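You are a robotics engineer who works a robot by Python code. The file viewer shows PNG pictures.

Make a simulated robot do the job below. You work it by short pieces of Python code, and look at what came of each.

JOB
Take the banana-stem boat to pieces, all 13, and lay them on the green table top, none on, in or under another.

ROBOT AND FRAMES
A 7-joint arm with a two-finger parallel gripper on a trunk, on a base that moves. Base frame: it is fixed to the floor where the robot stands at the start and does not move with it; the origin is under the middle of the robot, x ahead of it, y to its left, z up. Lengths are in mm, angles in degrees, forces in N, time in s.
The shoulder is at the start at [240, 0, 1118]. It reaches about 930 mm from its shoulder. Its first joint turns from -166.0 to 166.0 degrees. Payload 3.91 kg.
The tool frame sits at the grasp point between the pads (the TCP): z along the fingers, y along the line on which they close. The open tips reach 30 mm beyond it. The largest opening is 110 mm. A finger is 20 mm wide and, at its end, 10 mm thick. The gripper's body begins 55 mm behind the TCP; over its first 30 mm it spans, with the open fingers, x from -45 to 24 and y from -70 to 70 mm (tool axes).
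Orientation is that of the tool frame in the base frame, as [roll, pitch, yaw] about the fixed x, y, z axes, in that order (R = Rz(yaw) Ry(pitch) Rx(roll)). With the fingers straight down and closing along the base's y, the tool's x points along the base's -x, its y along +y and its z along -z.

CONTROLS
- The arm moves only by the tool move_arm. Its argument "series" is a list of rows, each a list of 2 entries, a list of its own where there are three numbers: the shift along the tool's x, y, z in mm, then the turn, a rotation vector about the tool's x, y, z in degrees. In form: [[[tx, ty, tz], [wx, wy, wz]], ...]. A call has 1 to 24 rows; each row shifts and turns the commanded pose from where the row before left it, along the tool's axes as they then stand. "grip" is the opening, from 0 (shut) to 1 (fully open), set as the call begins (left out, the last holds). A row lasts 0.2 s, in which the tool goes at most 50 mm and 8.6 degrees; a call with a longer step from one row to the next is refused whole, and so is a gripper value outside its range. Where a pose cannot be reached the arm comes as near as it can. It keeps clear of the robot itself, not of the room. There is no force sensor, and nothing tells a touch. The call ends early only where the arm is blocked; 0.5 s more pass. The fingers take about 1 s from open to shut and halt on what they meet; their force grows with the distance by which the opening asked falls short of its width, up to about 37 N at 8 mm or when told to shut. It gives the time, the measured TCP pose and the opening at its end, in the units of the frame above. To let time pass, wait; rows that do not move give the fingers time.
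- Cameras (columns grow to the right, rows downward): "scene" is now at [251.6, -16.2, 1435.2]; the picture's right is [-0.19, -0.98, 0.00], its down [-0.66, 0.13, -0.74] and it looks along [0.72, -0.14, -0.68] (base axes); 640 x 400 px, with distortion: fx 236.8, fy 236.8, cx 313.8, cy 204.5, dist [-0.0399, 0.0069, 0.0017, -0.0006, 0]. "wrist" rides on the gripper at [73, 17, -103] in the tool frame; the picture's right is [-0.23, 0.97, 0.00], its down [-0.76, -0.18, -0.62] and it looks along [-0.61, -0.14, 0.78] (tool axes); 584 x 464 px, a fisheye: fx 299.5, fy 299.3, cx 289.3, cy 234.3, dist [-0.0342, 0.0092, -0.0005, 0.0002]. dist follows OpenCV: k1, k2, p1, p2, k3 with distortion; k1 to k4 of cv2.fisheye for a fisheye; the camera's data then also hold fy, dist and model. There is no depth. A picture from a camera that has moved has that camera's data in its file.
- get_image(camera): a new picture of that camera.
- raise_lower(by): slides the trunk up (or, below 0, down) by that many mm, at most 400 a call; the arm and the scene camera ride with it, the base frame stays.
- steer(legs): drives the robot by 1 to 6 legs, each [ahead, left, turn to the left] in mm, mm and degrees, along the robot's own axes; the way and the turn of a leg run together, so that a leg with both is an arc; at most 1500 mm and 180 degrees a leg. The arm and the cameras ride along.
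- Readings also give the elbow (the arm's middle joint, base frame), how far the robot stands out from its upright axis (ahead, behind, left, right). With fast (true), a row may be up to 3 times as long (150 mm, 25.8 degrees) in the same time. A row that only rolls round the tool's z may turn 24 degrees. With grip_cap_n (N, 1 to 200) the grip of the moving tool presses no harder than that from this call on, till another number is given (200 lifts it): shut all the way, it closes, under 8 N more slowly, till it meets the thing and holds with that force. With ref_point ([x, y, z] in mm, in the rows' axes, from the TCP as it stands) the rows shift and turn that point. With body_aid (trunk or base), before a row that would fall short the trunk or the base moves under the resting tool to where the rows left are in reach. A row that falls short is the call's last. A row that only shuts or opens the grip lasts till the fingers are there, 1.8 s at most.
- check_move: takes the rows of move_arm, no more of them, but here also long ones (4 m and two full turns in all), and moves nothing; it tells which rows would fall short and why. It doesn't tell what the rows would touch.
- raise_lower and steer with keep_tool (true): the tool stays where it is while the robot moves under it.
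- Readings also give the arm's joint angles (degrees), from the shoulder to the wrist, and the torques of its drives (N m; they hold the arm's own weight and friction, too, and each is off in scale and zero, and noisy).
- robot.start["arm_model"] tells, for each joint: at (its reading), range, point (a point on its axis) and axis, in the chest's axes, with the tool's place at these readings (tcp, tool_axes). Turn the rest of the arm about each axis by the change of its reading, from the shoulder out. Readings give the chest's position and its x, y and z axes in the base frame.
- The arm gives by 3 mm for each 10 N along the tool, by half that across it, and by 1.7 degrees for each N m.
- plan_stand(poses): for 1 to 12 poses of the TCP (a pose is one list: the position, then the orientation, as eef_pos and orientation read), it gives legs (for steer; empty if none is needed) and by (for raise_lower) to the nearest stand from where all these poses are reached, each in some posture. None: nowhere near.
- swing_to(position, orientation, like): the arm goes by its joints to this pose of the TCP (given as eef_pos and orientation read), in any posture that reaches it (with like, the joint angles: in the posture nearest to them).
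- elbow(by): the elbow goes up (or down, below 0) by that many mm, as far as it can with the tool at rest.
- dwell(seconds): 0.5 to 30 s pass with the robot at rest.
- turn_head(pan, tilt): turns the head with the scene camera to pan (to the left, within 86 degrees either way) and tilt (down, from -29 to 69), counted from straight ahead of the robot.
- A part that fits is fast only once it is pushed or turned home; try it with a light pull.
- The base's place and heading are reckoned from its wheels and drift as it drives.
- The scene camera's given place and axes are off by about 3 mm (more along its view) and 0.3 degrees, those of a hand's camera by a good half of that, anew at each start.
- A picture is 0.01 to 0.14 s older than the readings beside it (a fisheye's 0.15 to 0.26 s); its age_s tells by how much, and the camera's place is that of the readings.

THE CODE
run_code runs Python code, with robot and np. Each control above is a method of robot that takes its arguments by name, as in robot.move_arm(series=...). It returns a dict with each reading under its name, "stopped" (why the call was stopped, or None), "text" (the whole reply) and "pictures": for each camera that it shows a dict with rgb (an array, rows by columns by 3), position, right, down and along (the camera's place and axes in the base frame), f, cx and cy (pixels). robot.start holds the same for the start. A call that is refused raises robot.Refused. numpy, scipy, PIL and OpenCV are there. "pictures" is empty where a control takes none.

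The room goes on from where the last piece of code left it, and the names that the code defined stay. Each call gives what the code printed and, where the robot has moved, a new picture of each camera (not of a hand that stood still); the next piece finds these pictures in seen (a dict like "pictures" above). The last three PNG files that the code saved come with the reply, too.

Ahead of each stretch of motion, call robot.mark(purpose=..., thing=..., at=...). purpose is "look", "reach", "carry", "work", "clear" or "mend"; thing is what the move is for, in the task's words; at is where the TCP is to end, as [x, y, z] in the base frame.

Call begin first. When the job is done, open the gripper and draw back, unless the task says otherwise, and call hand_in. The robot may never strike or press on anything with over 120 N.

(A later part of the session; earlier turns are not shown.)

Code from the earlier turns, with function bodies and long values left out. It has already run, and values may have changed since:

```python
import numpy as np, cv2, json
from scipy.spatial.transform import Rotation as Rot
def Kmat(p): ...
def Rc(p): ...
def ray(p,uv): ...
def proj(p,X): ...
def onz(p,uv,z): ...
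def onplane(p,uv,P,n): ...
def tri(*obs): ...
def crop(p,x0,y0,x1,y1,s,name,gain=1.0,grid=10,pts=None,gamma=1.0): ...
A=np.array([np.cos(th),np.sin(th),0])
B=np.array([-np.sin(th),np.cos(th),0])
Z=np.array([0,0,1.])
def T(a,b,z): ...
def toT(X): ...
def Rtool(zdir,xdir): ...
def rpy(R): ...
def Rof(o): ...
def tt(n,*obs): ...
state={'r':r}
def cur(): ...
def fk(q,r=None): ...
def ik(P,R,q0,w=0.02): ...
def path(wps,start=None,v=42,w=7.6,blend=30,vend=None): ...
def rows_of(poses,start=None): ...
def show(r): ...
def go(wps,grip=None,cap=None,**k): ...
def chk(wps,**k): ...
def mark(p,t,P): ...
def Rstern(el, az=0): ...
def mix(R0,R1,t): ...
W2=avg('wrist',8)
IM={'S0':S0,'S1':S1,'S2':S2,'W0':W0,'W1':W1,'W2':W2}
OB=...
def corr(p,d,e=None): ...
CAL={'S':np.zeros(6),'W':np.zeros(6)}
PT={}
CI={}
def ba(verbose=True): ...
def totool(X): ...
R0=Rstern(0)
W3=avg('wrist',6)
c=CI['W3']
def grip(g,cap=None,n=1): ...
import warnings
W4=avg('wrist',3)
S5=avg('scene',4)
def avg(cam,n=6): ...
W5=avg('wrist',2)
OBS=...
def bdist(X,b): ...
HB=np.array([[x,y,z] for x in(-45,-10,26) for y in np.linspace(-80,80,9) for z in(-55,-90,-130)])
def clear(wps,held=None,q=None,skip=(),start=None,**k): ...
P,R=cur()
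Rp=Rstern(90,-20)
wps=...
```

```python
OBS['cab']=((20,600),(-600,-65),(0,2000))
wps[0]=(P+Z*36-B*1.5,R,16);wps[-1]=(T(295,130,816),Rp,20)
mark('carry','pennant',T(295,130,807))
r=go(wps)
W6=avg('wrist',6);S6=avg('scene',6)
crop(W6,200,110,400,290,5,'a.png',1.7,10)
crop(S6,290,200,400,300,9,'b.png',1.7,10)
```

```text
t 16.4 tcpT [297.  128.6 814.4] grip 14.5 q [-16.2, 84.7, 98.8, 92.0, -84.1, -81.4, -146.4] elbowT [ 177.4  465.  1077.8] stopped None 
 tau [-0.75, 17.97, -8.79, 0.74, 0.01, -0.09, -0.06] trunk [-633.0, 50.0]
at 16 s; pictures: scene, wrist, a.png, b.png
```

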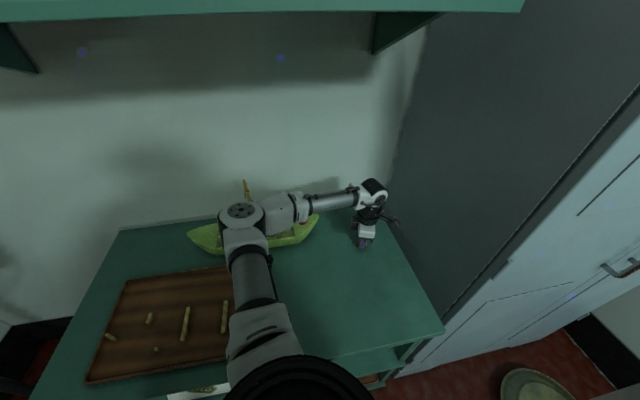

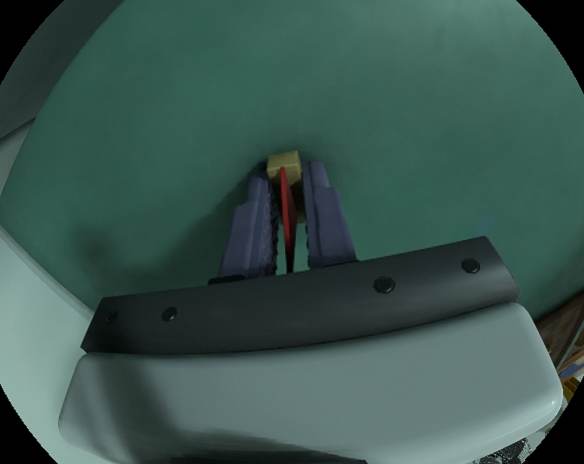

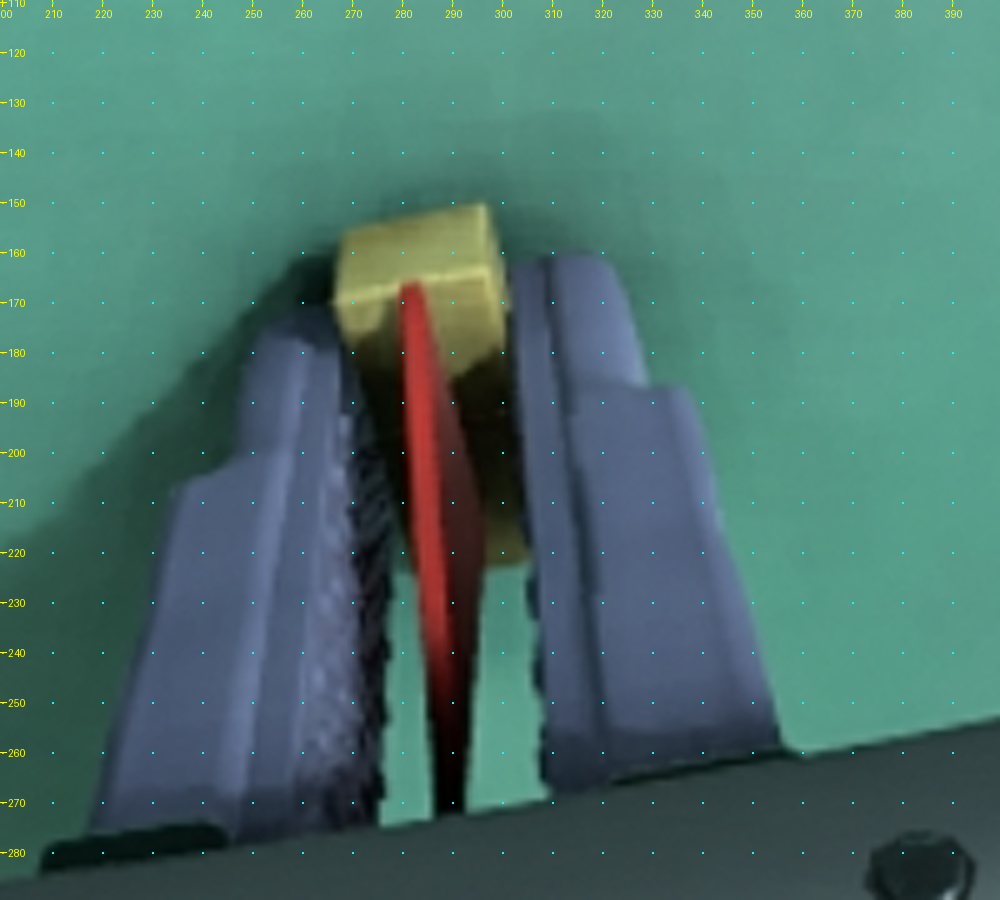

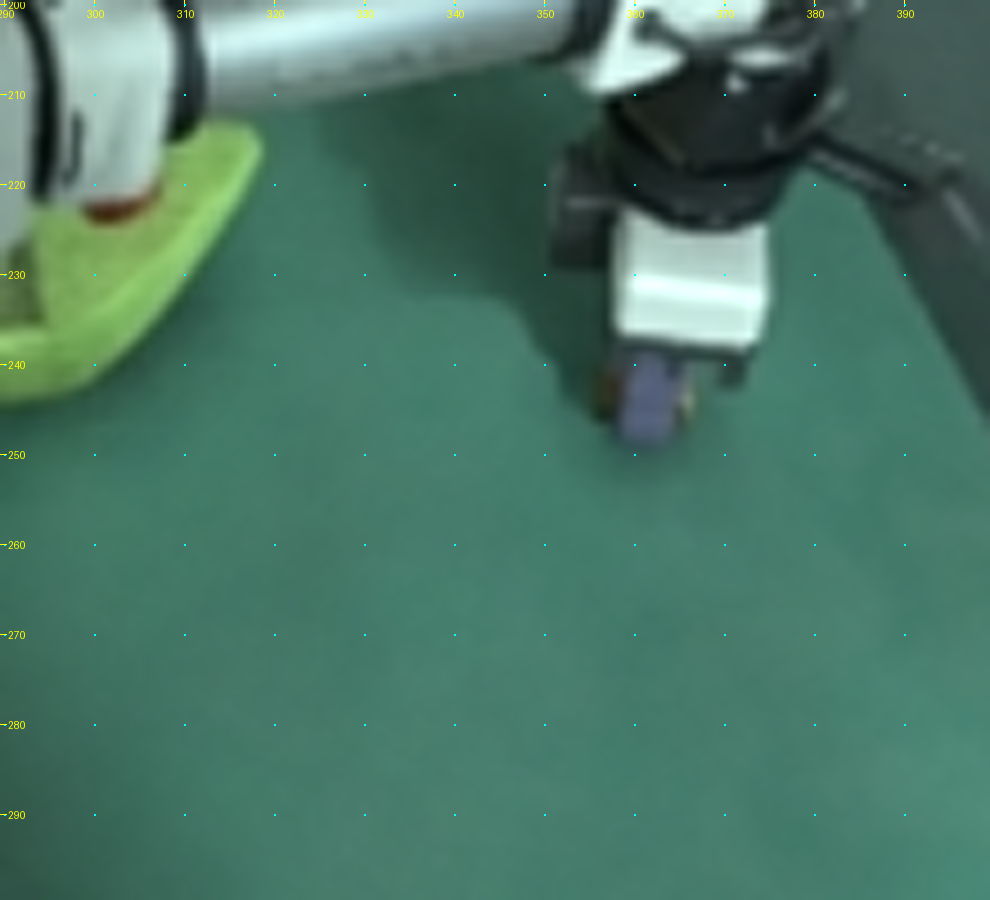

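```python
crop(W6,0,0,150,330,4,'a.png',1.7,10)
crop(W6,500,260,584,340,8,'b.png',2.2,10)
crop(S6,355,185,460,375,6,'c.png',2.0,10)
P,R=cur();c=corr(W6,CAL['W'])
for n,uv in [('far top L',(268,155.8)),('far top R',(296.5,150.2)),('near top L',(266.3,169.7)),('near top R',(297,163.5))]:
    print(n,totool(onplane(c,uv,P+R[:,0]*17,R[:,0])))
print('near bottom',totool(onplane(c,(300,222.5),P+R[:,2]*18,R[:,2])))
```

```text
far top L [17.  -6.5 28.6]
far top R [17.   7.8 27.9]
near top L [17.  -6.3 12.9]
near top R [17.   7.7 12.6]
near bottom [-18.9   1.7  18. ]
at 16 s; pictures: a.png, b.png, c.png
```

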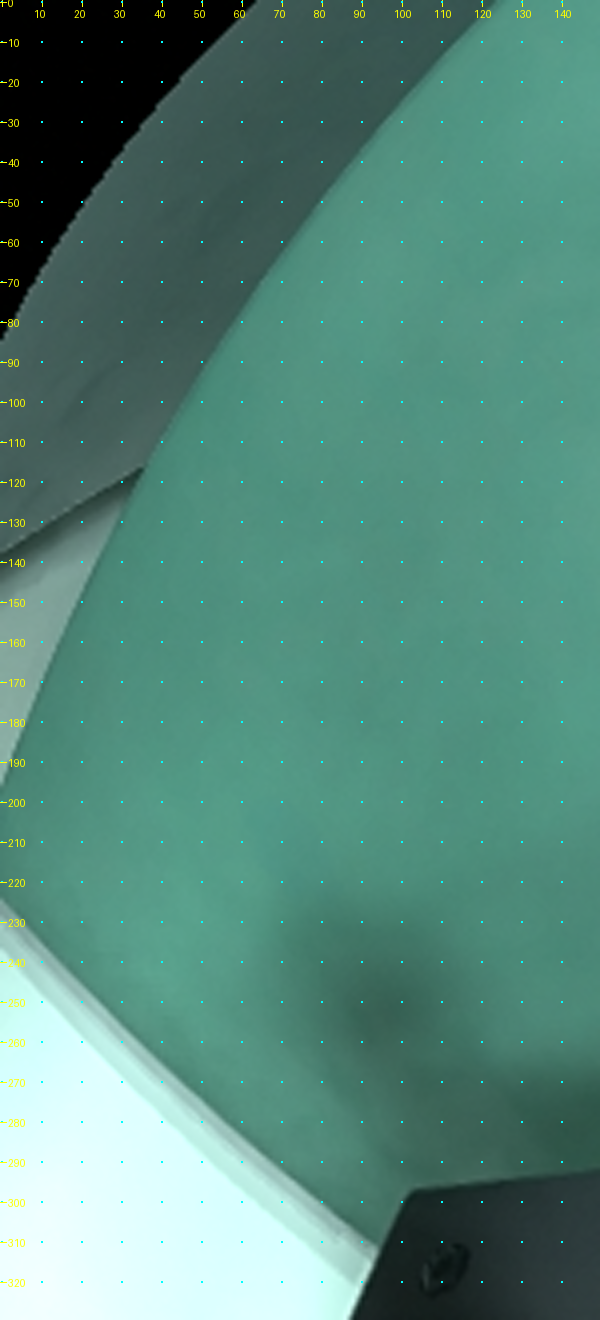

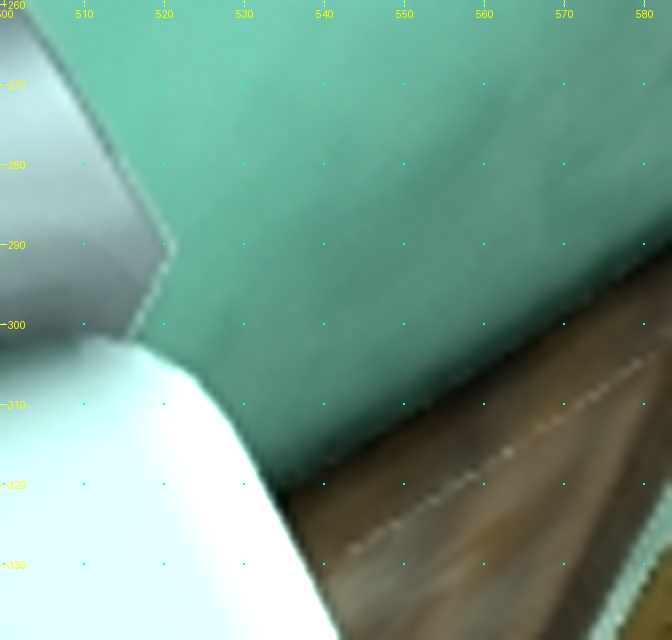

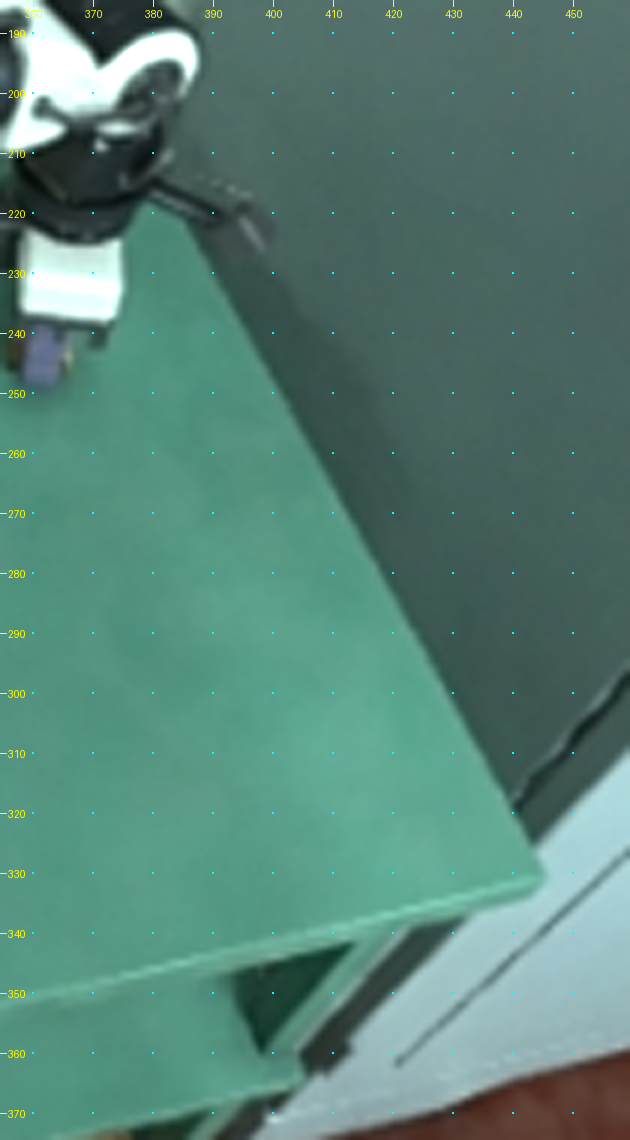

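```python
cw=corr(W6,CAL['W']);cs=corr(S6,CAL['S'])
crop(W2,230,85,500,150,5,'a.png',1.7,10)
for z in (770,775,780):
    print(z,'right W',toT(onz(cw,[(122,0),(80,50),(36,116),(0,196)],z))[:,1],'S',toT(onz(cs,[(386,223),(400,249),(430,303),(445,329)],z))[:,1])
    print('  back W',toT(onz(cw,[(0,224),(30,256),(94,311)],z))[:,0],'S',toT(onz(CI['S1'],[(371,198.5),(320,204),(180,222)],z))[:,0], 'W2',toT(onz(CI['W2'],[(268,114),(239,280)],z))[:,0],'W3',toT(onz(CI['W3'],[(259.5,182),(254,222)],z))[:,0])
```

```text
770 right W [-7.7 -7.  -7.7 -7.9] S [-11.6  -8.9  -8.   -9.5]
  back W [555.2 556.4 555.9] S [541.5 548.4 550.2] W2 [544.5 541.2] W3 [542.  540.5]
775 right W [-5.3 -4.6 -5.2 -5.5] S [-8.6 -5.9 -5.1 -6.6]
  back W [545.3 546.5 546. ] S [536.2 543.1 544.8] W2 [542.1 538.9] W3 [539.7 538.2]
780 right W [-2.9 -2.2 -2.8 -3.1] S [-5.6 -3.  -2.2 -3.6]
  back W [535.4 536.6 536.1] S [530.9 537.7 539.4] W2 [539.7 536.6] W3 [537.5 536. ]
at 16 s; pictures: a.png
```

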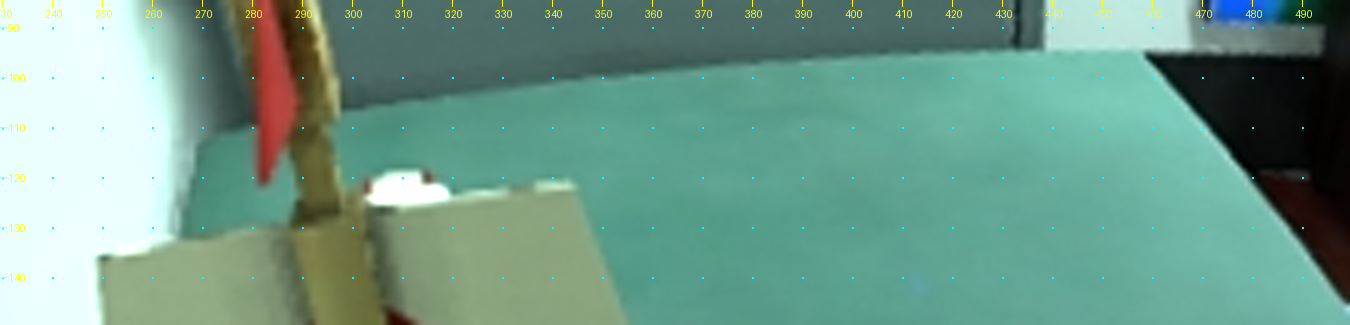

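```python
P,R=cur()
r=go([(P-Z*6,R,6)])
W7=avg('wrist',4);crop(W7,200,110,400,290,5,'a.png',1.7,10)
print(np.degrees(Rot.from_matrix(Rp.T@cur()[1]).as_rotvec()))
```

```text
t 17.1 tcpT [296.9 127.9 812. ] grip 14.6 q [-16.3, 84.3, 98.9, 91.9, -83.7, -81.2, -146.3] elbowT [ 178.4  464.6 1075.2] stopped None 
 tau [-0.67, 13.71, -5.42, -0.45, 0.42, -0.28, -0.02] trunk [-633.0, 50.0]
[ 0.3 -0.  -0.2]
at 17 s; pictures: scene, wrist, a.png
```

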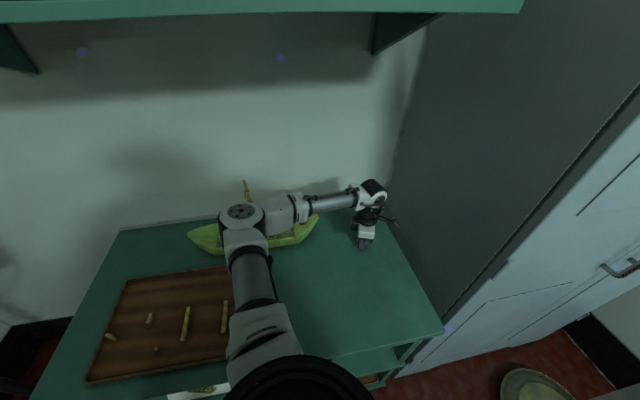

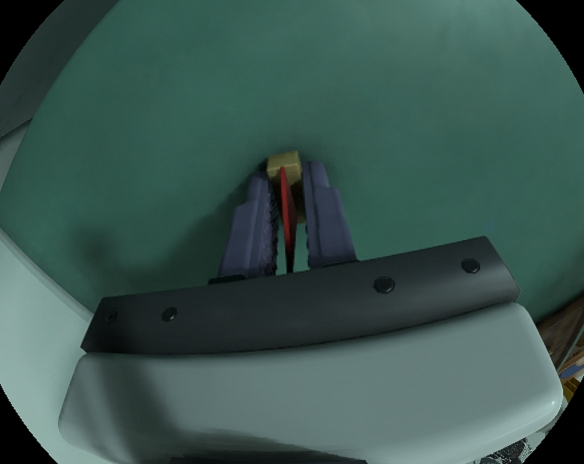

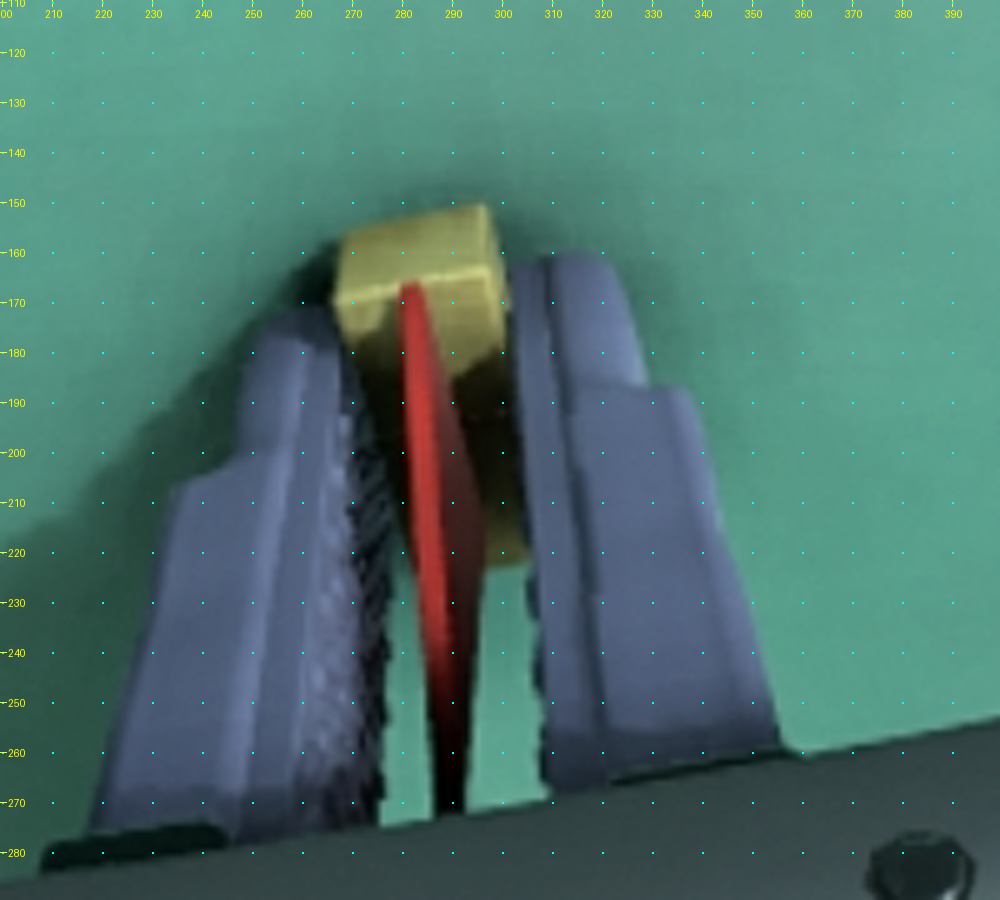

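```python
ZT=781
OBS['table']=((-10,540),(-5,990),(700,ZT))
mark('clear','pennant',T(297,128,890))
r=grip(0.32)
P,R=cur()
OBS['pennant']=((280,314),(110,146),(ZT,850))
wps=[(P+Z*85,R,30),(T(215,270,980),mix(R,R0,.33)),(T(215,520,1000),mix(R,R0,.72)),(T(330,600,970),mix(R,R0,.95)),(T(404.3,570,955),R0,30),(T(404.3,540,952),R0,25)]
clear(wps);chk(wps)
```

```text
t 17.9 tcpT [297.1 128.7 809.5] grip 34.6 q [-16.4, 84.2, 99.0, 91.8, -83.4, -81.0, -146.3] elbowT [ 178.1  465.1 1073.7] stopped None 
 tau [-0.25, 14.7, -6.54, 2.24, -0.61, -0.29, -0.1] trunk [-633.0, 50.0]
22 rows; q end [ -50.   65.   61.   43. -142. -104.  -89.] near: {('hand', 'pennant'): (25, 0), ('hand', 'sail'): (26, 11), ('wrist', 'hull'): (42, 21), ('fore', 'hull'): (45, 21)}
22 rows
every row is in reach
3 [288.1 144.3 903. ] [ -21.   90.   91.   98.  -91.  -86. -147.] 0.0 elb [ 172.  498. 1114.] wr [ 289.  156. 1108.]
7 [218.1 273.7 977.5] [ -56.   79.   78.  122. -103.  -80. -141.] 0.0 elb [  50.  673. 1057.] wr [ 230.  375. 1155.]
11 [215.  439.  993.5] [ -79.   64.   72.  113. -120.  -90. -117.] 0.0 elb [-83. 715. 970.] wr [ 229.  603. 1115.]
15 [284.2 568.2 981.9] [ -74.   61.   65.   78. -135. -102. -101.] 0.0 elb [-56. 697. 953.] wr [ 291.  768. 1027.]
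19 [397.9 569.  955.9] [ -50.   67.   60.   37. -142. -108.  -88.] 0.0 elb [ 65. 636. 991.] wr [398. 774. 957.]
21 [404.3 540.  952. ] [ -50.   65.   61.   43. -142. -104.  -89.] 0.0 elb [ 61. 633. 978.] wr [404. 745. 952.]
at 18 s; pictures: scene, wrist
```

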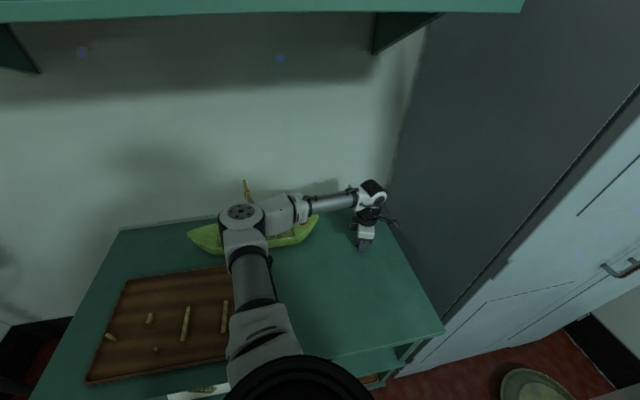

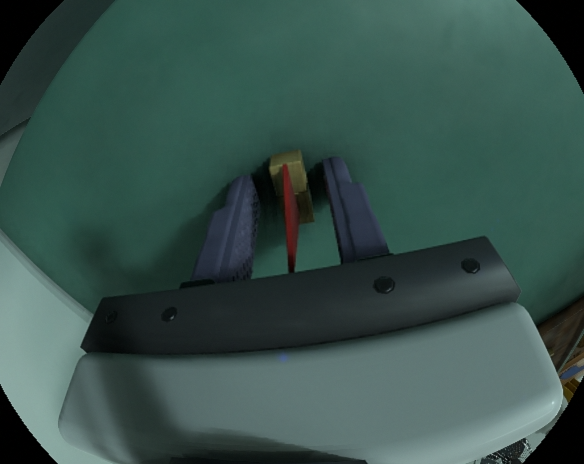

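```python
ZT=780
state['cmd']=(T(295.8,128.8,809.1),mix(Rp,cur()[1],.5))
def cmd(): return state['cmd']
def go(wps,grip=None,cap=None,learn=0.3,**k):
    poses=path(wps,start=cmd(),**k);rows=rows_of(poses,cmd())
    nc=int(np.ceil(len(rows)/24));sz=int(np.ceil(len(rows)/nc))
    for i in range(0,len(rows),sz):
        kw={}
        if grip is not None and i==0: kw['grip']=float(grip)
        if cap is not None and i==0: kw['grip_cap_n']=float(cap)
        r=robot.move_arm(series=rows[i:i+sz],**kw);state['r']=r
        if r['stopped']:
            print(r['text']);state['cmd']=cur();show(r);raise RuntimeError('stopped')
    P,R=cur();Q,S=poses[-1]
    e=P-Q;er=np.degrees(Rot.from_matrix(S.T@R).as_rotvec())
    state['cmd']=(Q+learn*e,mix(S,R,learn))
    show(r);print(' errT',np.array([e@A,e@B,e[2]]),'rot',er);return r
P,R=cmd()
wps=[(P+Z*85,R,30),(T(200,270,980),mix(R,R0,.33)),(T(200,520,1000),mix(R,R0,.72)),(T(320,600,975),mix(R,R0,.95)),(T(404.3,575,957),R0,30),(T(404.3,545,955),R0,25)]
clear(wps)
mark('reach','sail',T(404.3,507,955))
r=go(wps)
W8=avg('wrist',6);S8=avg('scene',6)
c=corr(W8,CAL['W'])
pts=[T(404.3+i*7.2,476+j*7.2,z) for i in(-1,1) for j in (-1,1) for z in (994,955)]
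crop(W8,140,20,440,290,4,'a.png',1.7,10,pts=proj(c,pts))
crop(S8,180,155,400,280,6,'b.png',1.6,10)
```

```text
23 rows; q end [ -50.   65.   61.   42. -142. -104.  -89.] near: {('hand', 'pennant'): (25, 0), ('hand', 'sail'): (37, 11)}
t 23.0 tcpT [404.4 544.7 956.5] grip 35.8 q [-49.8, 66.0, 62.4, 41.5, -143.5, -104.4, -88.9] elbowT [ 64.2 636.6 982.2] stopped None 
 tau [-0.51, 20.66, -5.54, 5.07, -0.97, 0.04, -0.12] trunk [-633.0, 50.0]
 errT [ 0.1 -0.3  1.5] rot [-0.2 -0.3 -0.4]
at 23 s; pictures: scene, wrist, a.png, b.png
```

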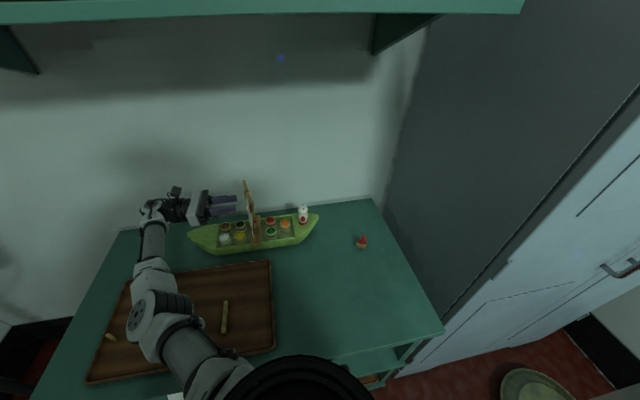

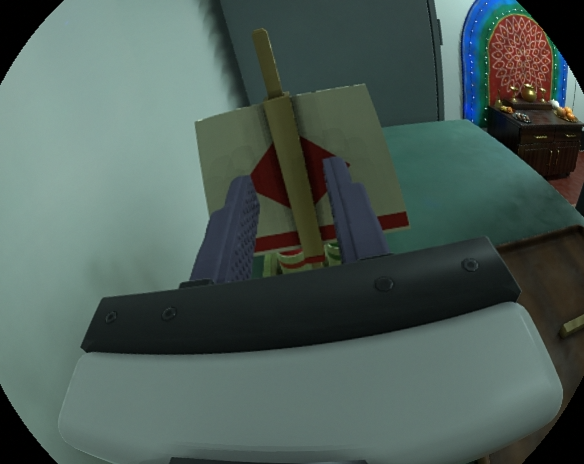

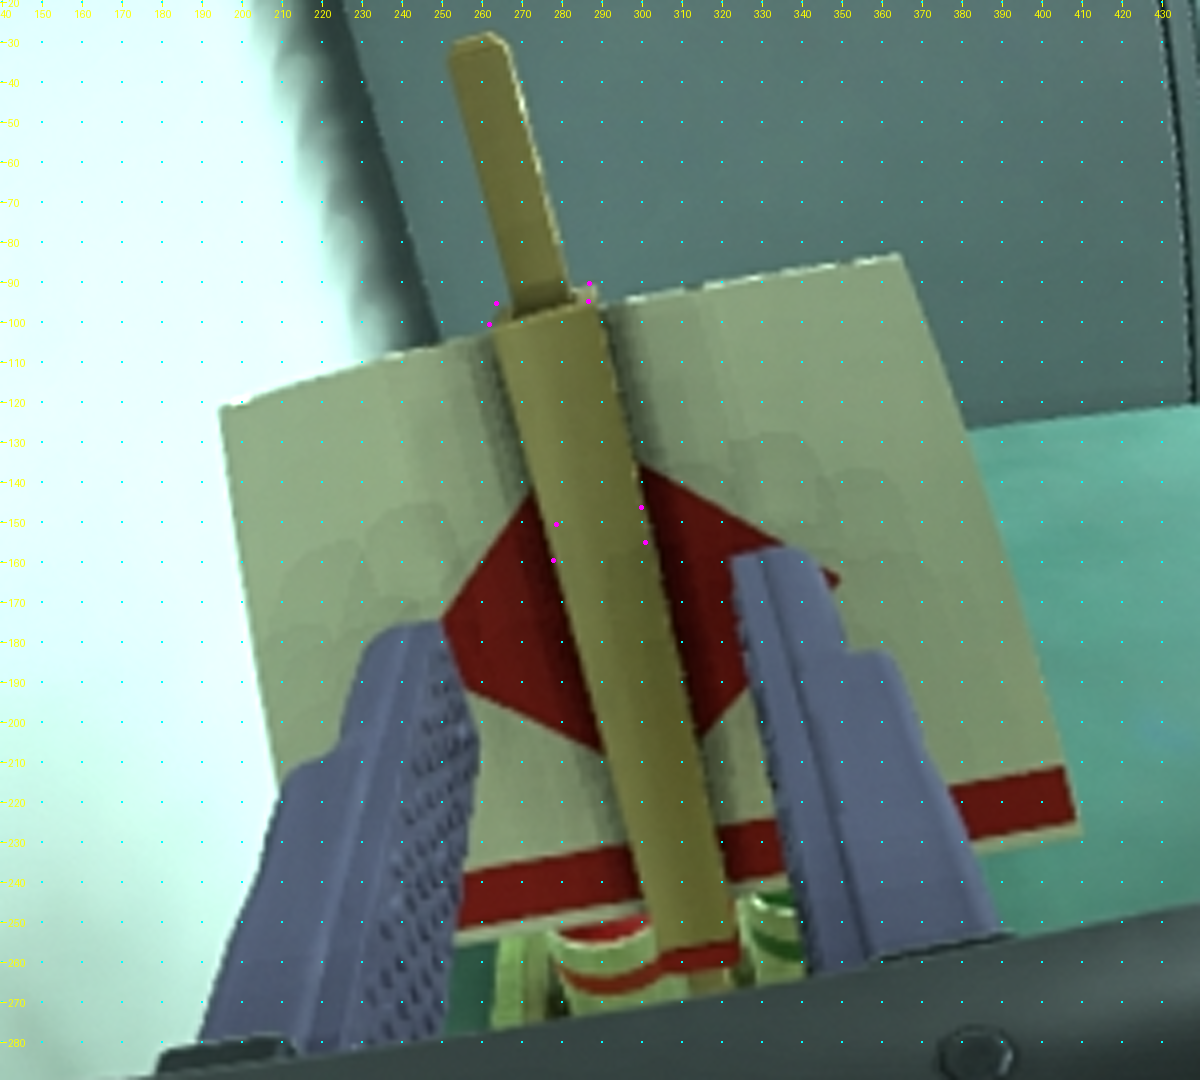

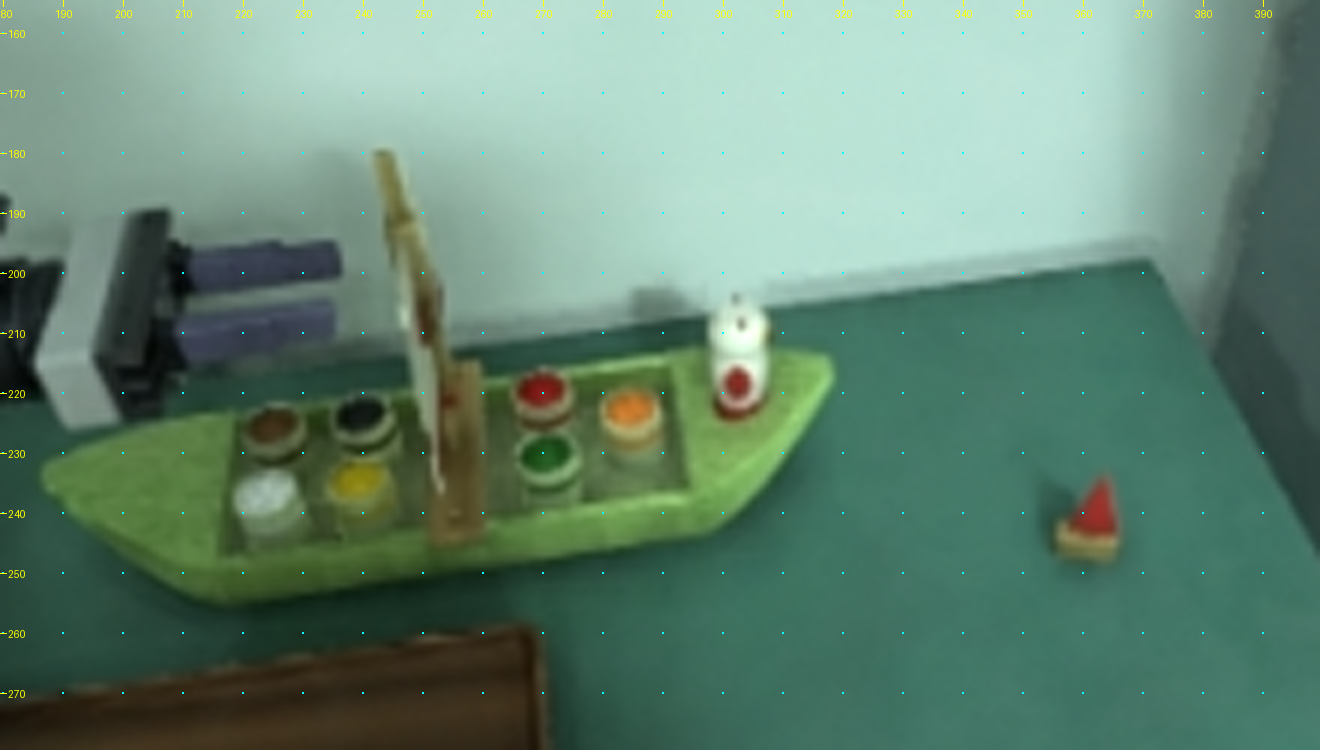

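```python
IM['W8']=W8;IM['S8']=S8
OB['sailNtop']['W8']=(364.7,82.7)
OB['sailFtop']={'W2':(249,136),'W8':(194.5,121.5)}
OB['sailNlow']['W8']=(410,228.3);OB['sailNlow']['S8']=(253,236.7)
OB['slvF']['W8']=(262.7,101.7)
OB['slvN']={'W2':(301,128),'W8':(288,95.7),'W3':(317,215.3)}
OB['diaN']={'W2':(334,161),'W8':(349.7,164.7)}
OB['diaF']={'W2':(274.7,168.7),'W8':(243,185)}
OB.pop('diaF')
OB['masttop']={'W8':(259,29),'S8':(243.2,179.6)}
OB['collarN']={'W2':(319.7,210.7),'W8':(324.3,260.5)}
OB['tabFR']['W8']=(463,119.5);OB['tabFR']['W2']=(458,95)
ba(['sailNtop','sailFtop','sailNlow','slvF','slvN','diaN','masttop','collarN','tabFR','tabBR','captop','flagtip','yellow','pinN','pinF'])
c=CI['W8']
for n,uv in [('slv L',(276.5,155)),('slv R',(302,153)),('slv botL',(305,257)),('slv botR',(323,254.5))]: print(n,toT(onplane(c,uv,T(0,484,0),B)))
```

```text
S [-2.7  0.8 -9.9] [ 0.8  2.  -0.1] W [-1.5  1.1 -3.2] [-3.2  2.2 -1.8] odo [-6.2  0.3  0. ] [-0.1 -0.  -0.2]
yellow [379.3 528.7 836.4] S1[ 0.1 -0. ] W1[ 0.3 -0.3] S0[-0. -0.] W2[-0.  -0.2] S2[ 0. -0.]
pinN [348.6 477.3 829.7] S1[0.1 0.5] W1[0.5 0.3] W2[-0.  -0.3]
pinF [460.4 474.7 828.6] W1[-0.6  0.9] W2[0.3 0.7]
flagtip [ 404.3  538.1 1036.5] S1[ 0.1 -0.1] S0[ 0.  -0.1] S2[ 0.  -0.3] W2[ 0.4 -0.8] W3[-0.1  0.5]
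captop [ 404.   479.  1053.4] S1[-0.   0.3] S0[ 0.2 -0.4] S2[-0.1  0.5] W2[-0.   0.1] W3[-0.1 -0.2]
sailNlow [325.8 477.3 877.9] S1[-0.1  0.1] W1[ 0.1 -1.3] S2[-0.  -0.2] W8[-0.2 -0.2] S8[-0.1 -0.2]
sailNtop [352.2 478.  993.6] W2[-0.2 -0.4] W3[0.3 0.1] W8[-0.1  0.1]
tabFR [-10.8  -4.8 775.6] S0[-0.4  0.1] W0[-0.3  0.2] S1[ 0.5 -0.2] W8[1.9 0.2] W2[-1.9  0.2]
tabBR [537.8  -6.3 776.6] S0[0. 0.] S1[ 0.  -0.6] W2[0.5 0.5]
slvF [412.  482.2 994.2] W2[-0.2 -0.1] W3[-0.   0.1] W8[ 0.1 -0. ]
sailFtop [456.9 476.4 992.5] W2[-0.2  0.1] W8[ 0.1 -0. ]
slvN [397.5 481.7 994.3] W2[ 0.2 -0.1] W8[-0.3  0. ] W3[0.1 0. ]
diaN [368.7 478.9 941.7] W2[0.4 0.2] W8[-0.2 -0.1]
masttop [ 404.   477.6 1036.8] W8[-0.1 -0.1] S8[0.  0.2]
collarN [397.2 484.7 867. ] W2[0.1 0.1] W8[-0.1 -0. ]
slv L [412.2 484.  960. ]
slv R [396.9 484.  957.9]
slv botL [411.2 484.  873.4]
slv botR [397.3 484.  872.8]
at 23 s; pictures: none, as the robot has not moved
```

```python
mark('reach','sail',T(404.5,508.3,955))
r=go([(T(404.5,508.3,955),R0,22)],grip=0.24)
r=grip(0,30)
W9=avg('wrist',3);crop(W9,170,50,430,290,4,'a.png',1.7,10)
S9=avg('scene',4);crop(S9,200,165,290,250,10,'b.png',1.6,10)
```

```text
t 24.3 tcpT [405.6 509.6 955. ] grip 26.5 q [-51.1, 62.8, 62.2, 50.3, -142.0, -98.6, -91.5] elbowT [ 54.2 633.7 967.1] stopped None 
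 tau [0.12, 20.26, -5.53, 4.51, -1.2, -0.06, -0.13] trunk [-633.0, 50.0]
 errT [1.1 1.3 0. ] rot [-0.2 -0.3  0.1]
t 25.5 tcpT [404.2 508.1 954.1] grip 14.0 q [-51.1, 62.7, 62.1, 50.6, -141.9, -98.5, -91.6] elbowT [ 50.  632.3 967.8] stopped None 
 tau [-0.28, 19.65, -5.2, 5.14, -0.86, 0.1, -0.09] trunk [-633.0, 50.0]
at 26 s; pictures: scene, wrist, a.png, b.png
```

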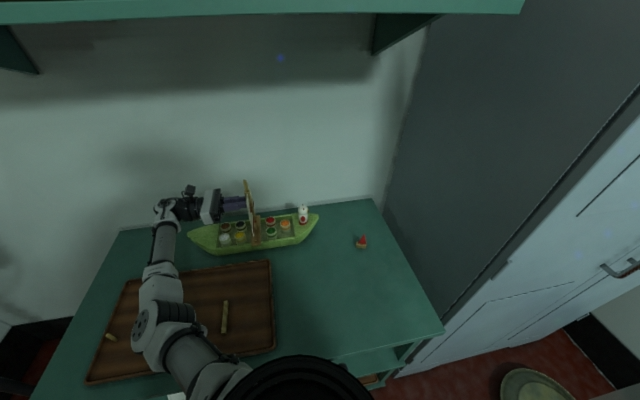

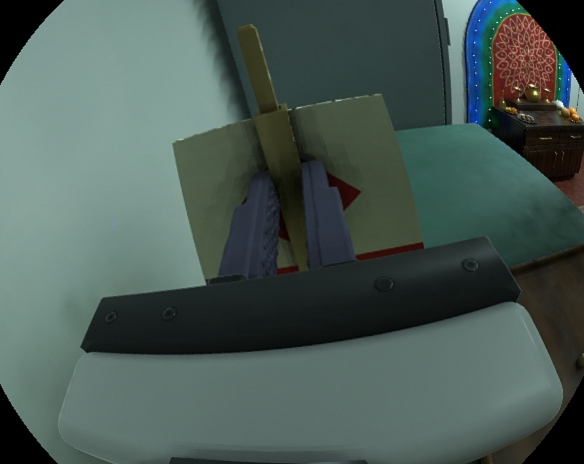

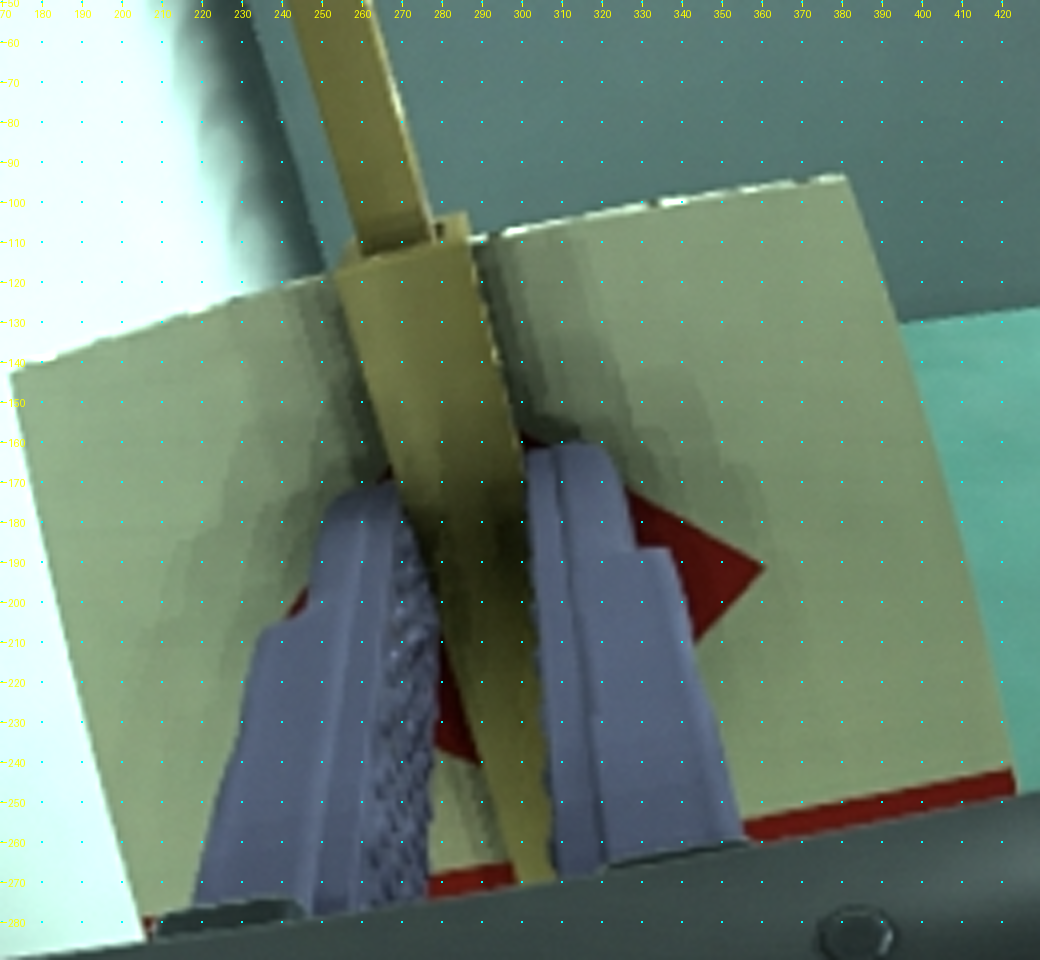

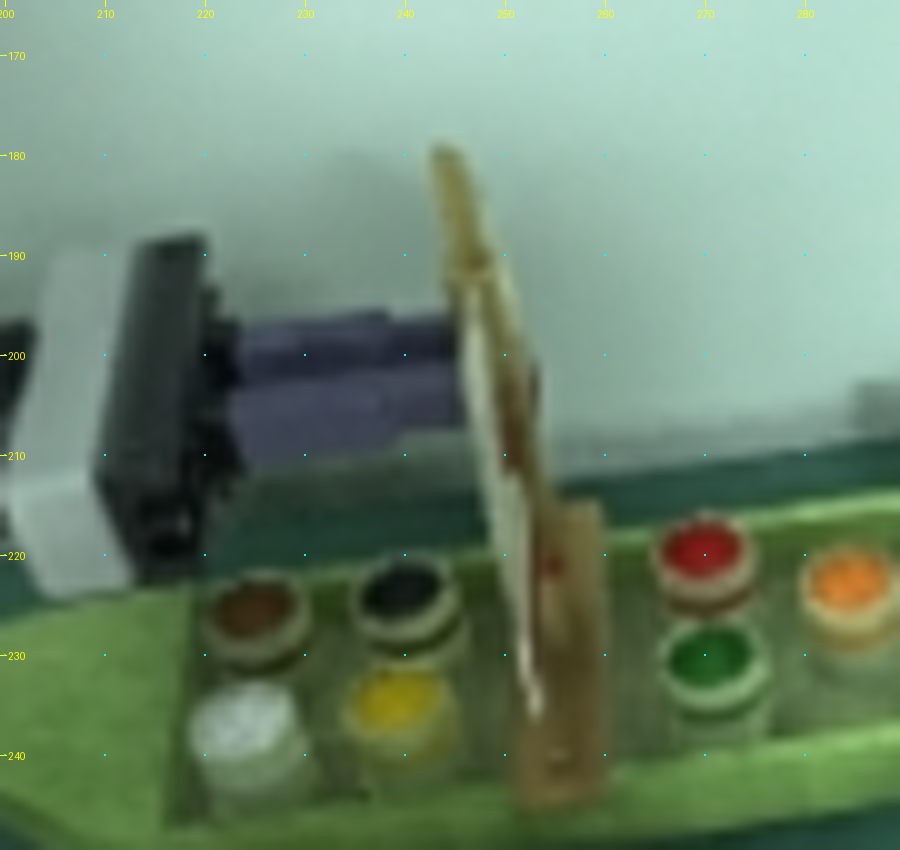

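```python
P,R=cmd()
mark('work','sail',P+Z*182)
r=go([(P+Z*60,R,16)],learn=0.1)
W10=avg('wrist',3);crop(W10,170,50,430,290,4,'a.png',1.7,10)
S10=avg('scene',4);crop(S10,200,155,290,250,10,'b.png',1.6,10)
```

```text
t 27.1 tcpT [ 405.2  507.2 1014.4] grip 14.0 q [-52.8, 66.0, 61.2, 56.1, -144.6, -96.0, -97.9] elbowT [ 48.1 646.3 984.6] stopped None 
 tau [0.92, 20.05, -7.17, 4.18, -1.2, 0.17, -0.08] trunk [-633.0, 50.0]
 errT [ 0.3 -1.4 -0.6] rot [-0. -0.  0.]
at 27 s; pictures: scene, wrist, a.png, b.png
```

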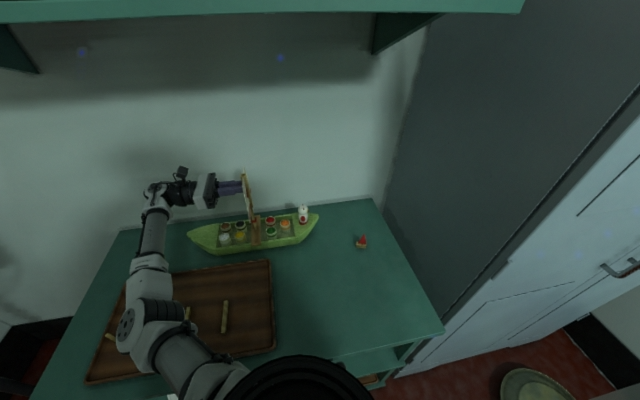

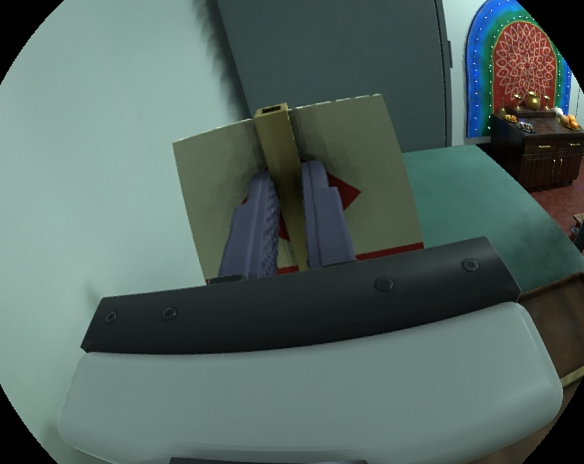

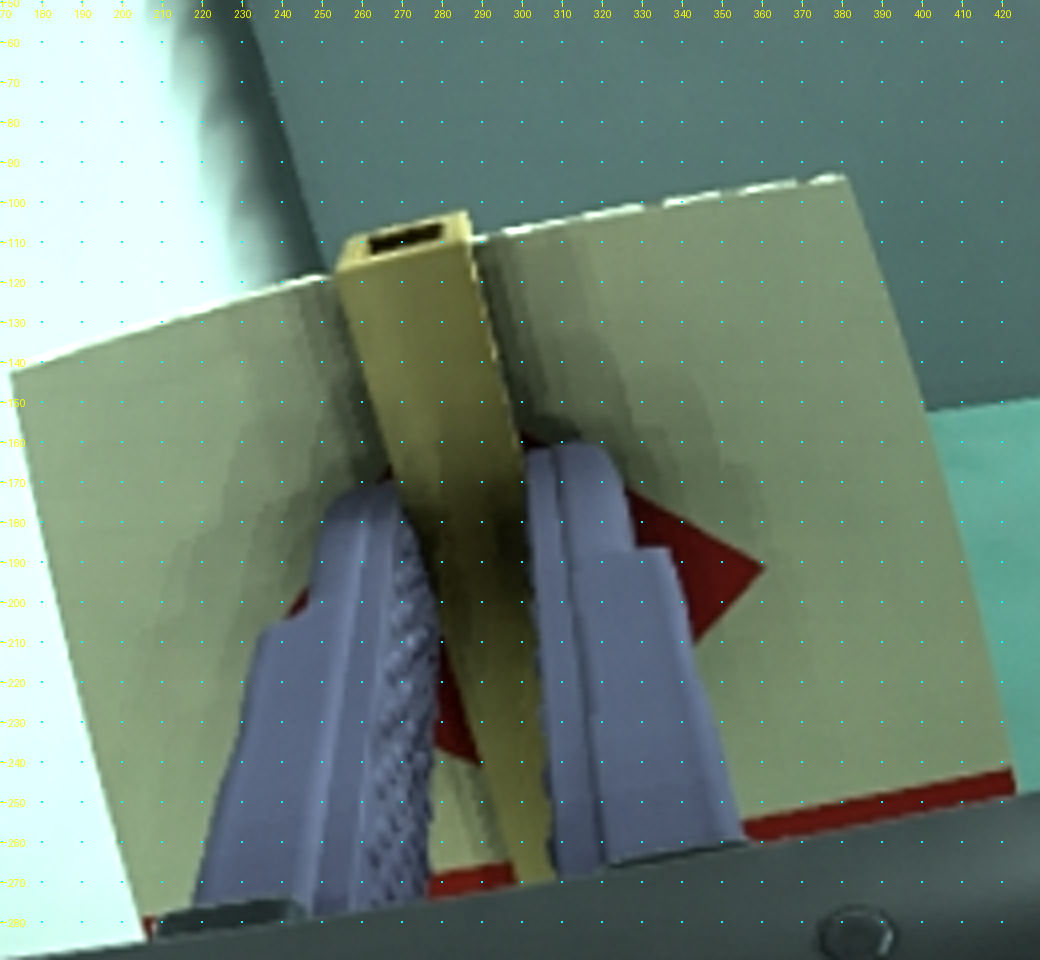

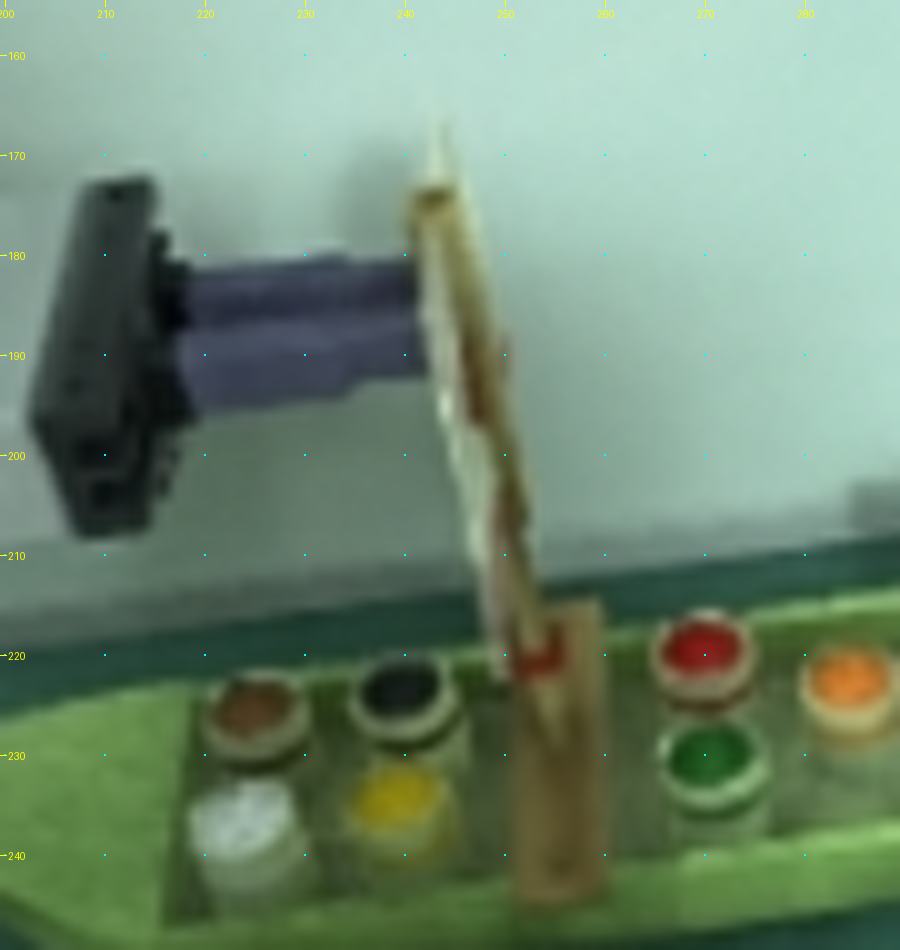

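```python
OBS.pop('sail');OBS['mast']=((397,413),(469,485),(820,1038))
P,R=cmd()
held=[[x,y,31] for x in(-82,-20,40) for y in(-78,-40,0,40,78)]
for az in (0,-20):
    Rq=Rstern(90,az)
    wps=[(P+Z*135,R,22),(T(230,450,1150),mix(R,Rq,.15)),(T(150,260,1000),mix(R,Rq,.65)),(T(125,95,860),Rq),(T(125,95,822),Rq,18)]
    clear(wps,held=held,start=cmd());chk(wps,start=cmd())
```

```text
short 19 2.7
short 20 21.3
short 21 33.9
short 22 38.3
short 23 36.7
short 24 34.2
short 25 33.0
26 rows; q end [  10.  124.  140.  111. -127.  -38. -172.] near: {('held', 'mast'): (0, 0), ('fore', 'shelf'): (34, 21), ('upper', 'shelf'): (24, 21), ('held', 'table'): (10, 25)}
26 rows
would fall short: row 19, 20, 21, 22, 23, 24 (row 19: joint 2, 7 at its end (1 is at the shoulder); short by 39.0 mm and 6.0 degrees; another posture of the arm reaches the last pose; with body_aid the robot looks for a place from which the rows are in reach)
3 [ 404.9  508.5 1085.2] [ -53.   71.   59.   59. -147.  -94. -104.] 0.0 elb [  55.  658. 1015.] wr [ 405.  714. 1085.]
7 [ 367.2  495.9 1150. ] [ -59.   73.   58.   72. -148.  -89. -114.] 0.0 elb [  30.  684. 1032.] wr [ 367.  701. 1161.]
11 [ 224.9  435.4 1138.2] [ -77.   71.   62.  110. -142.  -79. -128.] 0.0 elb [ -71.  730. 1016.] wr [ 225.  631. 1198.]
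15 [ 172.8  314.2 1042.8] [ -73.   84.   75.  131. -120.  -68. -147.] 0.0 elb [ -40.  733. 1091.] wr [ 173.  457. 1190.]
19 [139.6 191.3 941.7] [ -40.  124.  102.  134. -112.  -41. -172.] 2.7 elb [  78.  567. 1312.] wr [ 142.  257. 1136.]
20 [134.9 160.3 915.4] [ -28.  124.  109.  128. -115.  -43. -172.] 21.3 elb [ 109.  514. 1309.] wr [ 155.  211. 1117.]
21 [130.2 129.4 889.2] [ -15.  124.  118.  121. -118.  -45. -172.] 33.9 elb [ 129.  449. 1305.] wr [ 164.  158. 1092.]
22 [126.2 102.8 864.1] [  -2.  124.  127.  114. -123.  -45. -172.] 38.3 elb [ 135.  381. 1301.] wr [ 165.  108. 1065.]
23 [125.   95.  844.4] [   5.  124.  133.  112. -125.  -43. -172.] 36.7 elb [ 133.  347. 1298.] wr [ 162.   92. 1044.]
24 [125.   95.  828.3] [   9.  124.  138.  111. -126.  -39. -172.] 34.2 elb [ 131.  329. 1296.] wr [ 159.   91. 1026.]
25 [125.  95. 822.] [  10.  124.  140.  111. -127.  -38. -172.] 33.0 elb [ 129.  322. 1296.] wr [ 158.   90. 1020.]
26 rows; q end [   3.  120.  129.  117. -106.  -44. -172.] near: {('held', 'mast'): (0, 0), ('held', 'table'): (10, 25)}
26 rows
every row is in reach
3 [ 404.9  508.5 1085.2] [ -53.   71.   59.   59. -147.  -94. -104.] 0.0 elb [  55.  658. 1015.] wr [ 405.  714. 1085.]
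7 [ 367.2  495.9 1150. ] [ -58.   73.   58.   72. -149.  -90. -113.] 0.0 elb [  31.  683. 1032.] wr [ 369.  701. 1161.]
11 [ 224.9  435.4 1138.2] [ -76.   71.   62.  108. -142.  -82. -124.] 0.0 elb [ -62.  726. 1013.] wr [ 234.  631. 1198.]
15 [ 172.8  314.2 1042.8] [ -70.   81.   73.  129. -121.  -73. -136.] 0.0 elb [ -25.  725. 1072.] wr [ 188.  457. 1189.]
19 [139.6 191.3 941.7] [ -42.   95.   89.  132.  -97.  -70. -162.] 0.0 elb [ 113.  615. 1147.] wr [ 149.  255. 1136.]
23 [125.   95.  844.4] [  -1.  118.  122.  118. -105.  -50. -172.] 0.0 elb [ 151.  379. 1272.] wr [ 125.   95. 1049.]
25 [125.  95. 822.] [   3.  120.  129.  117. -106.  -44. -172.] 0.0 elb [ 146.  356. 1277.] wr [ 125.   95. 1027.]
at 27 s; pictures: scene, wrist
```

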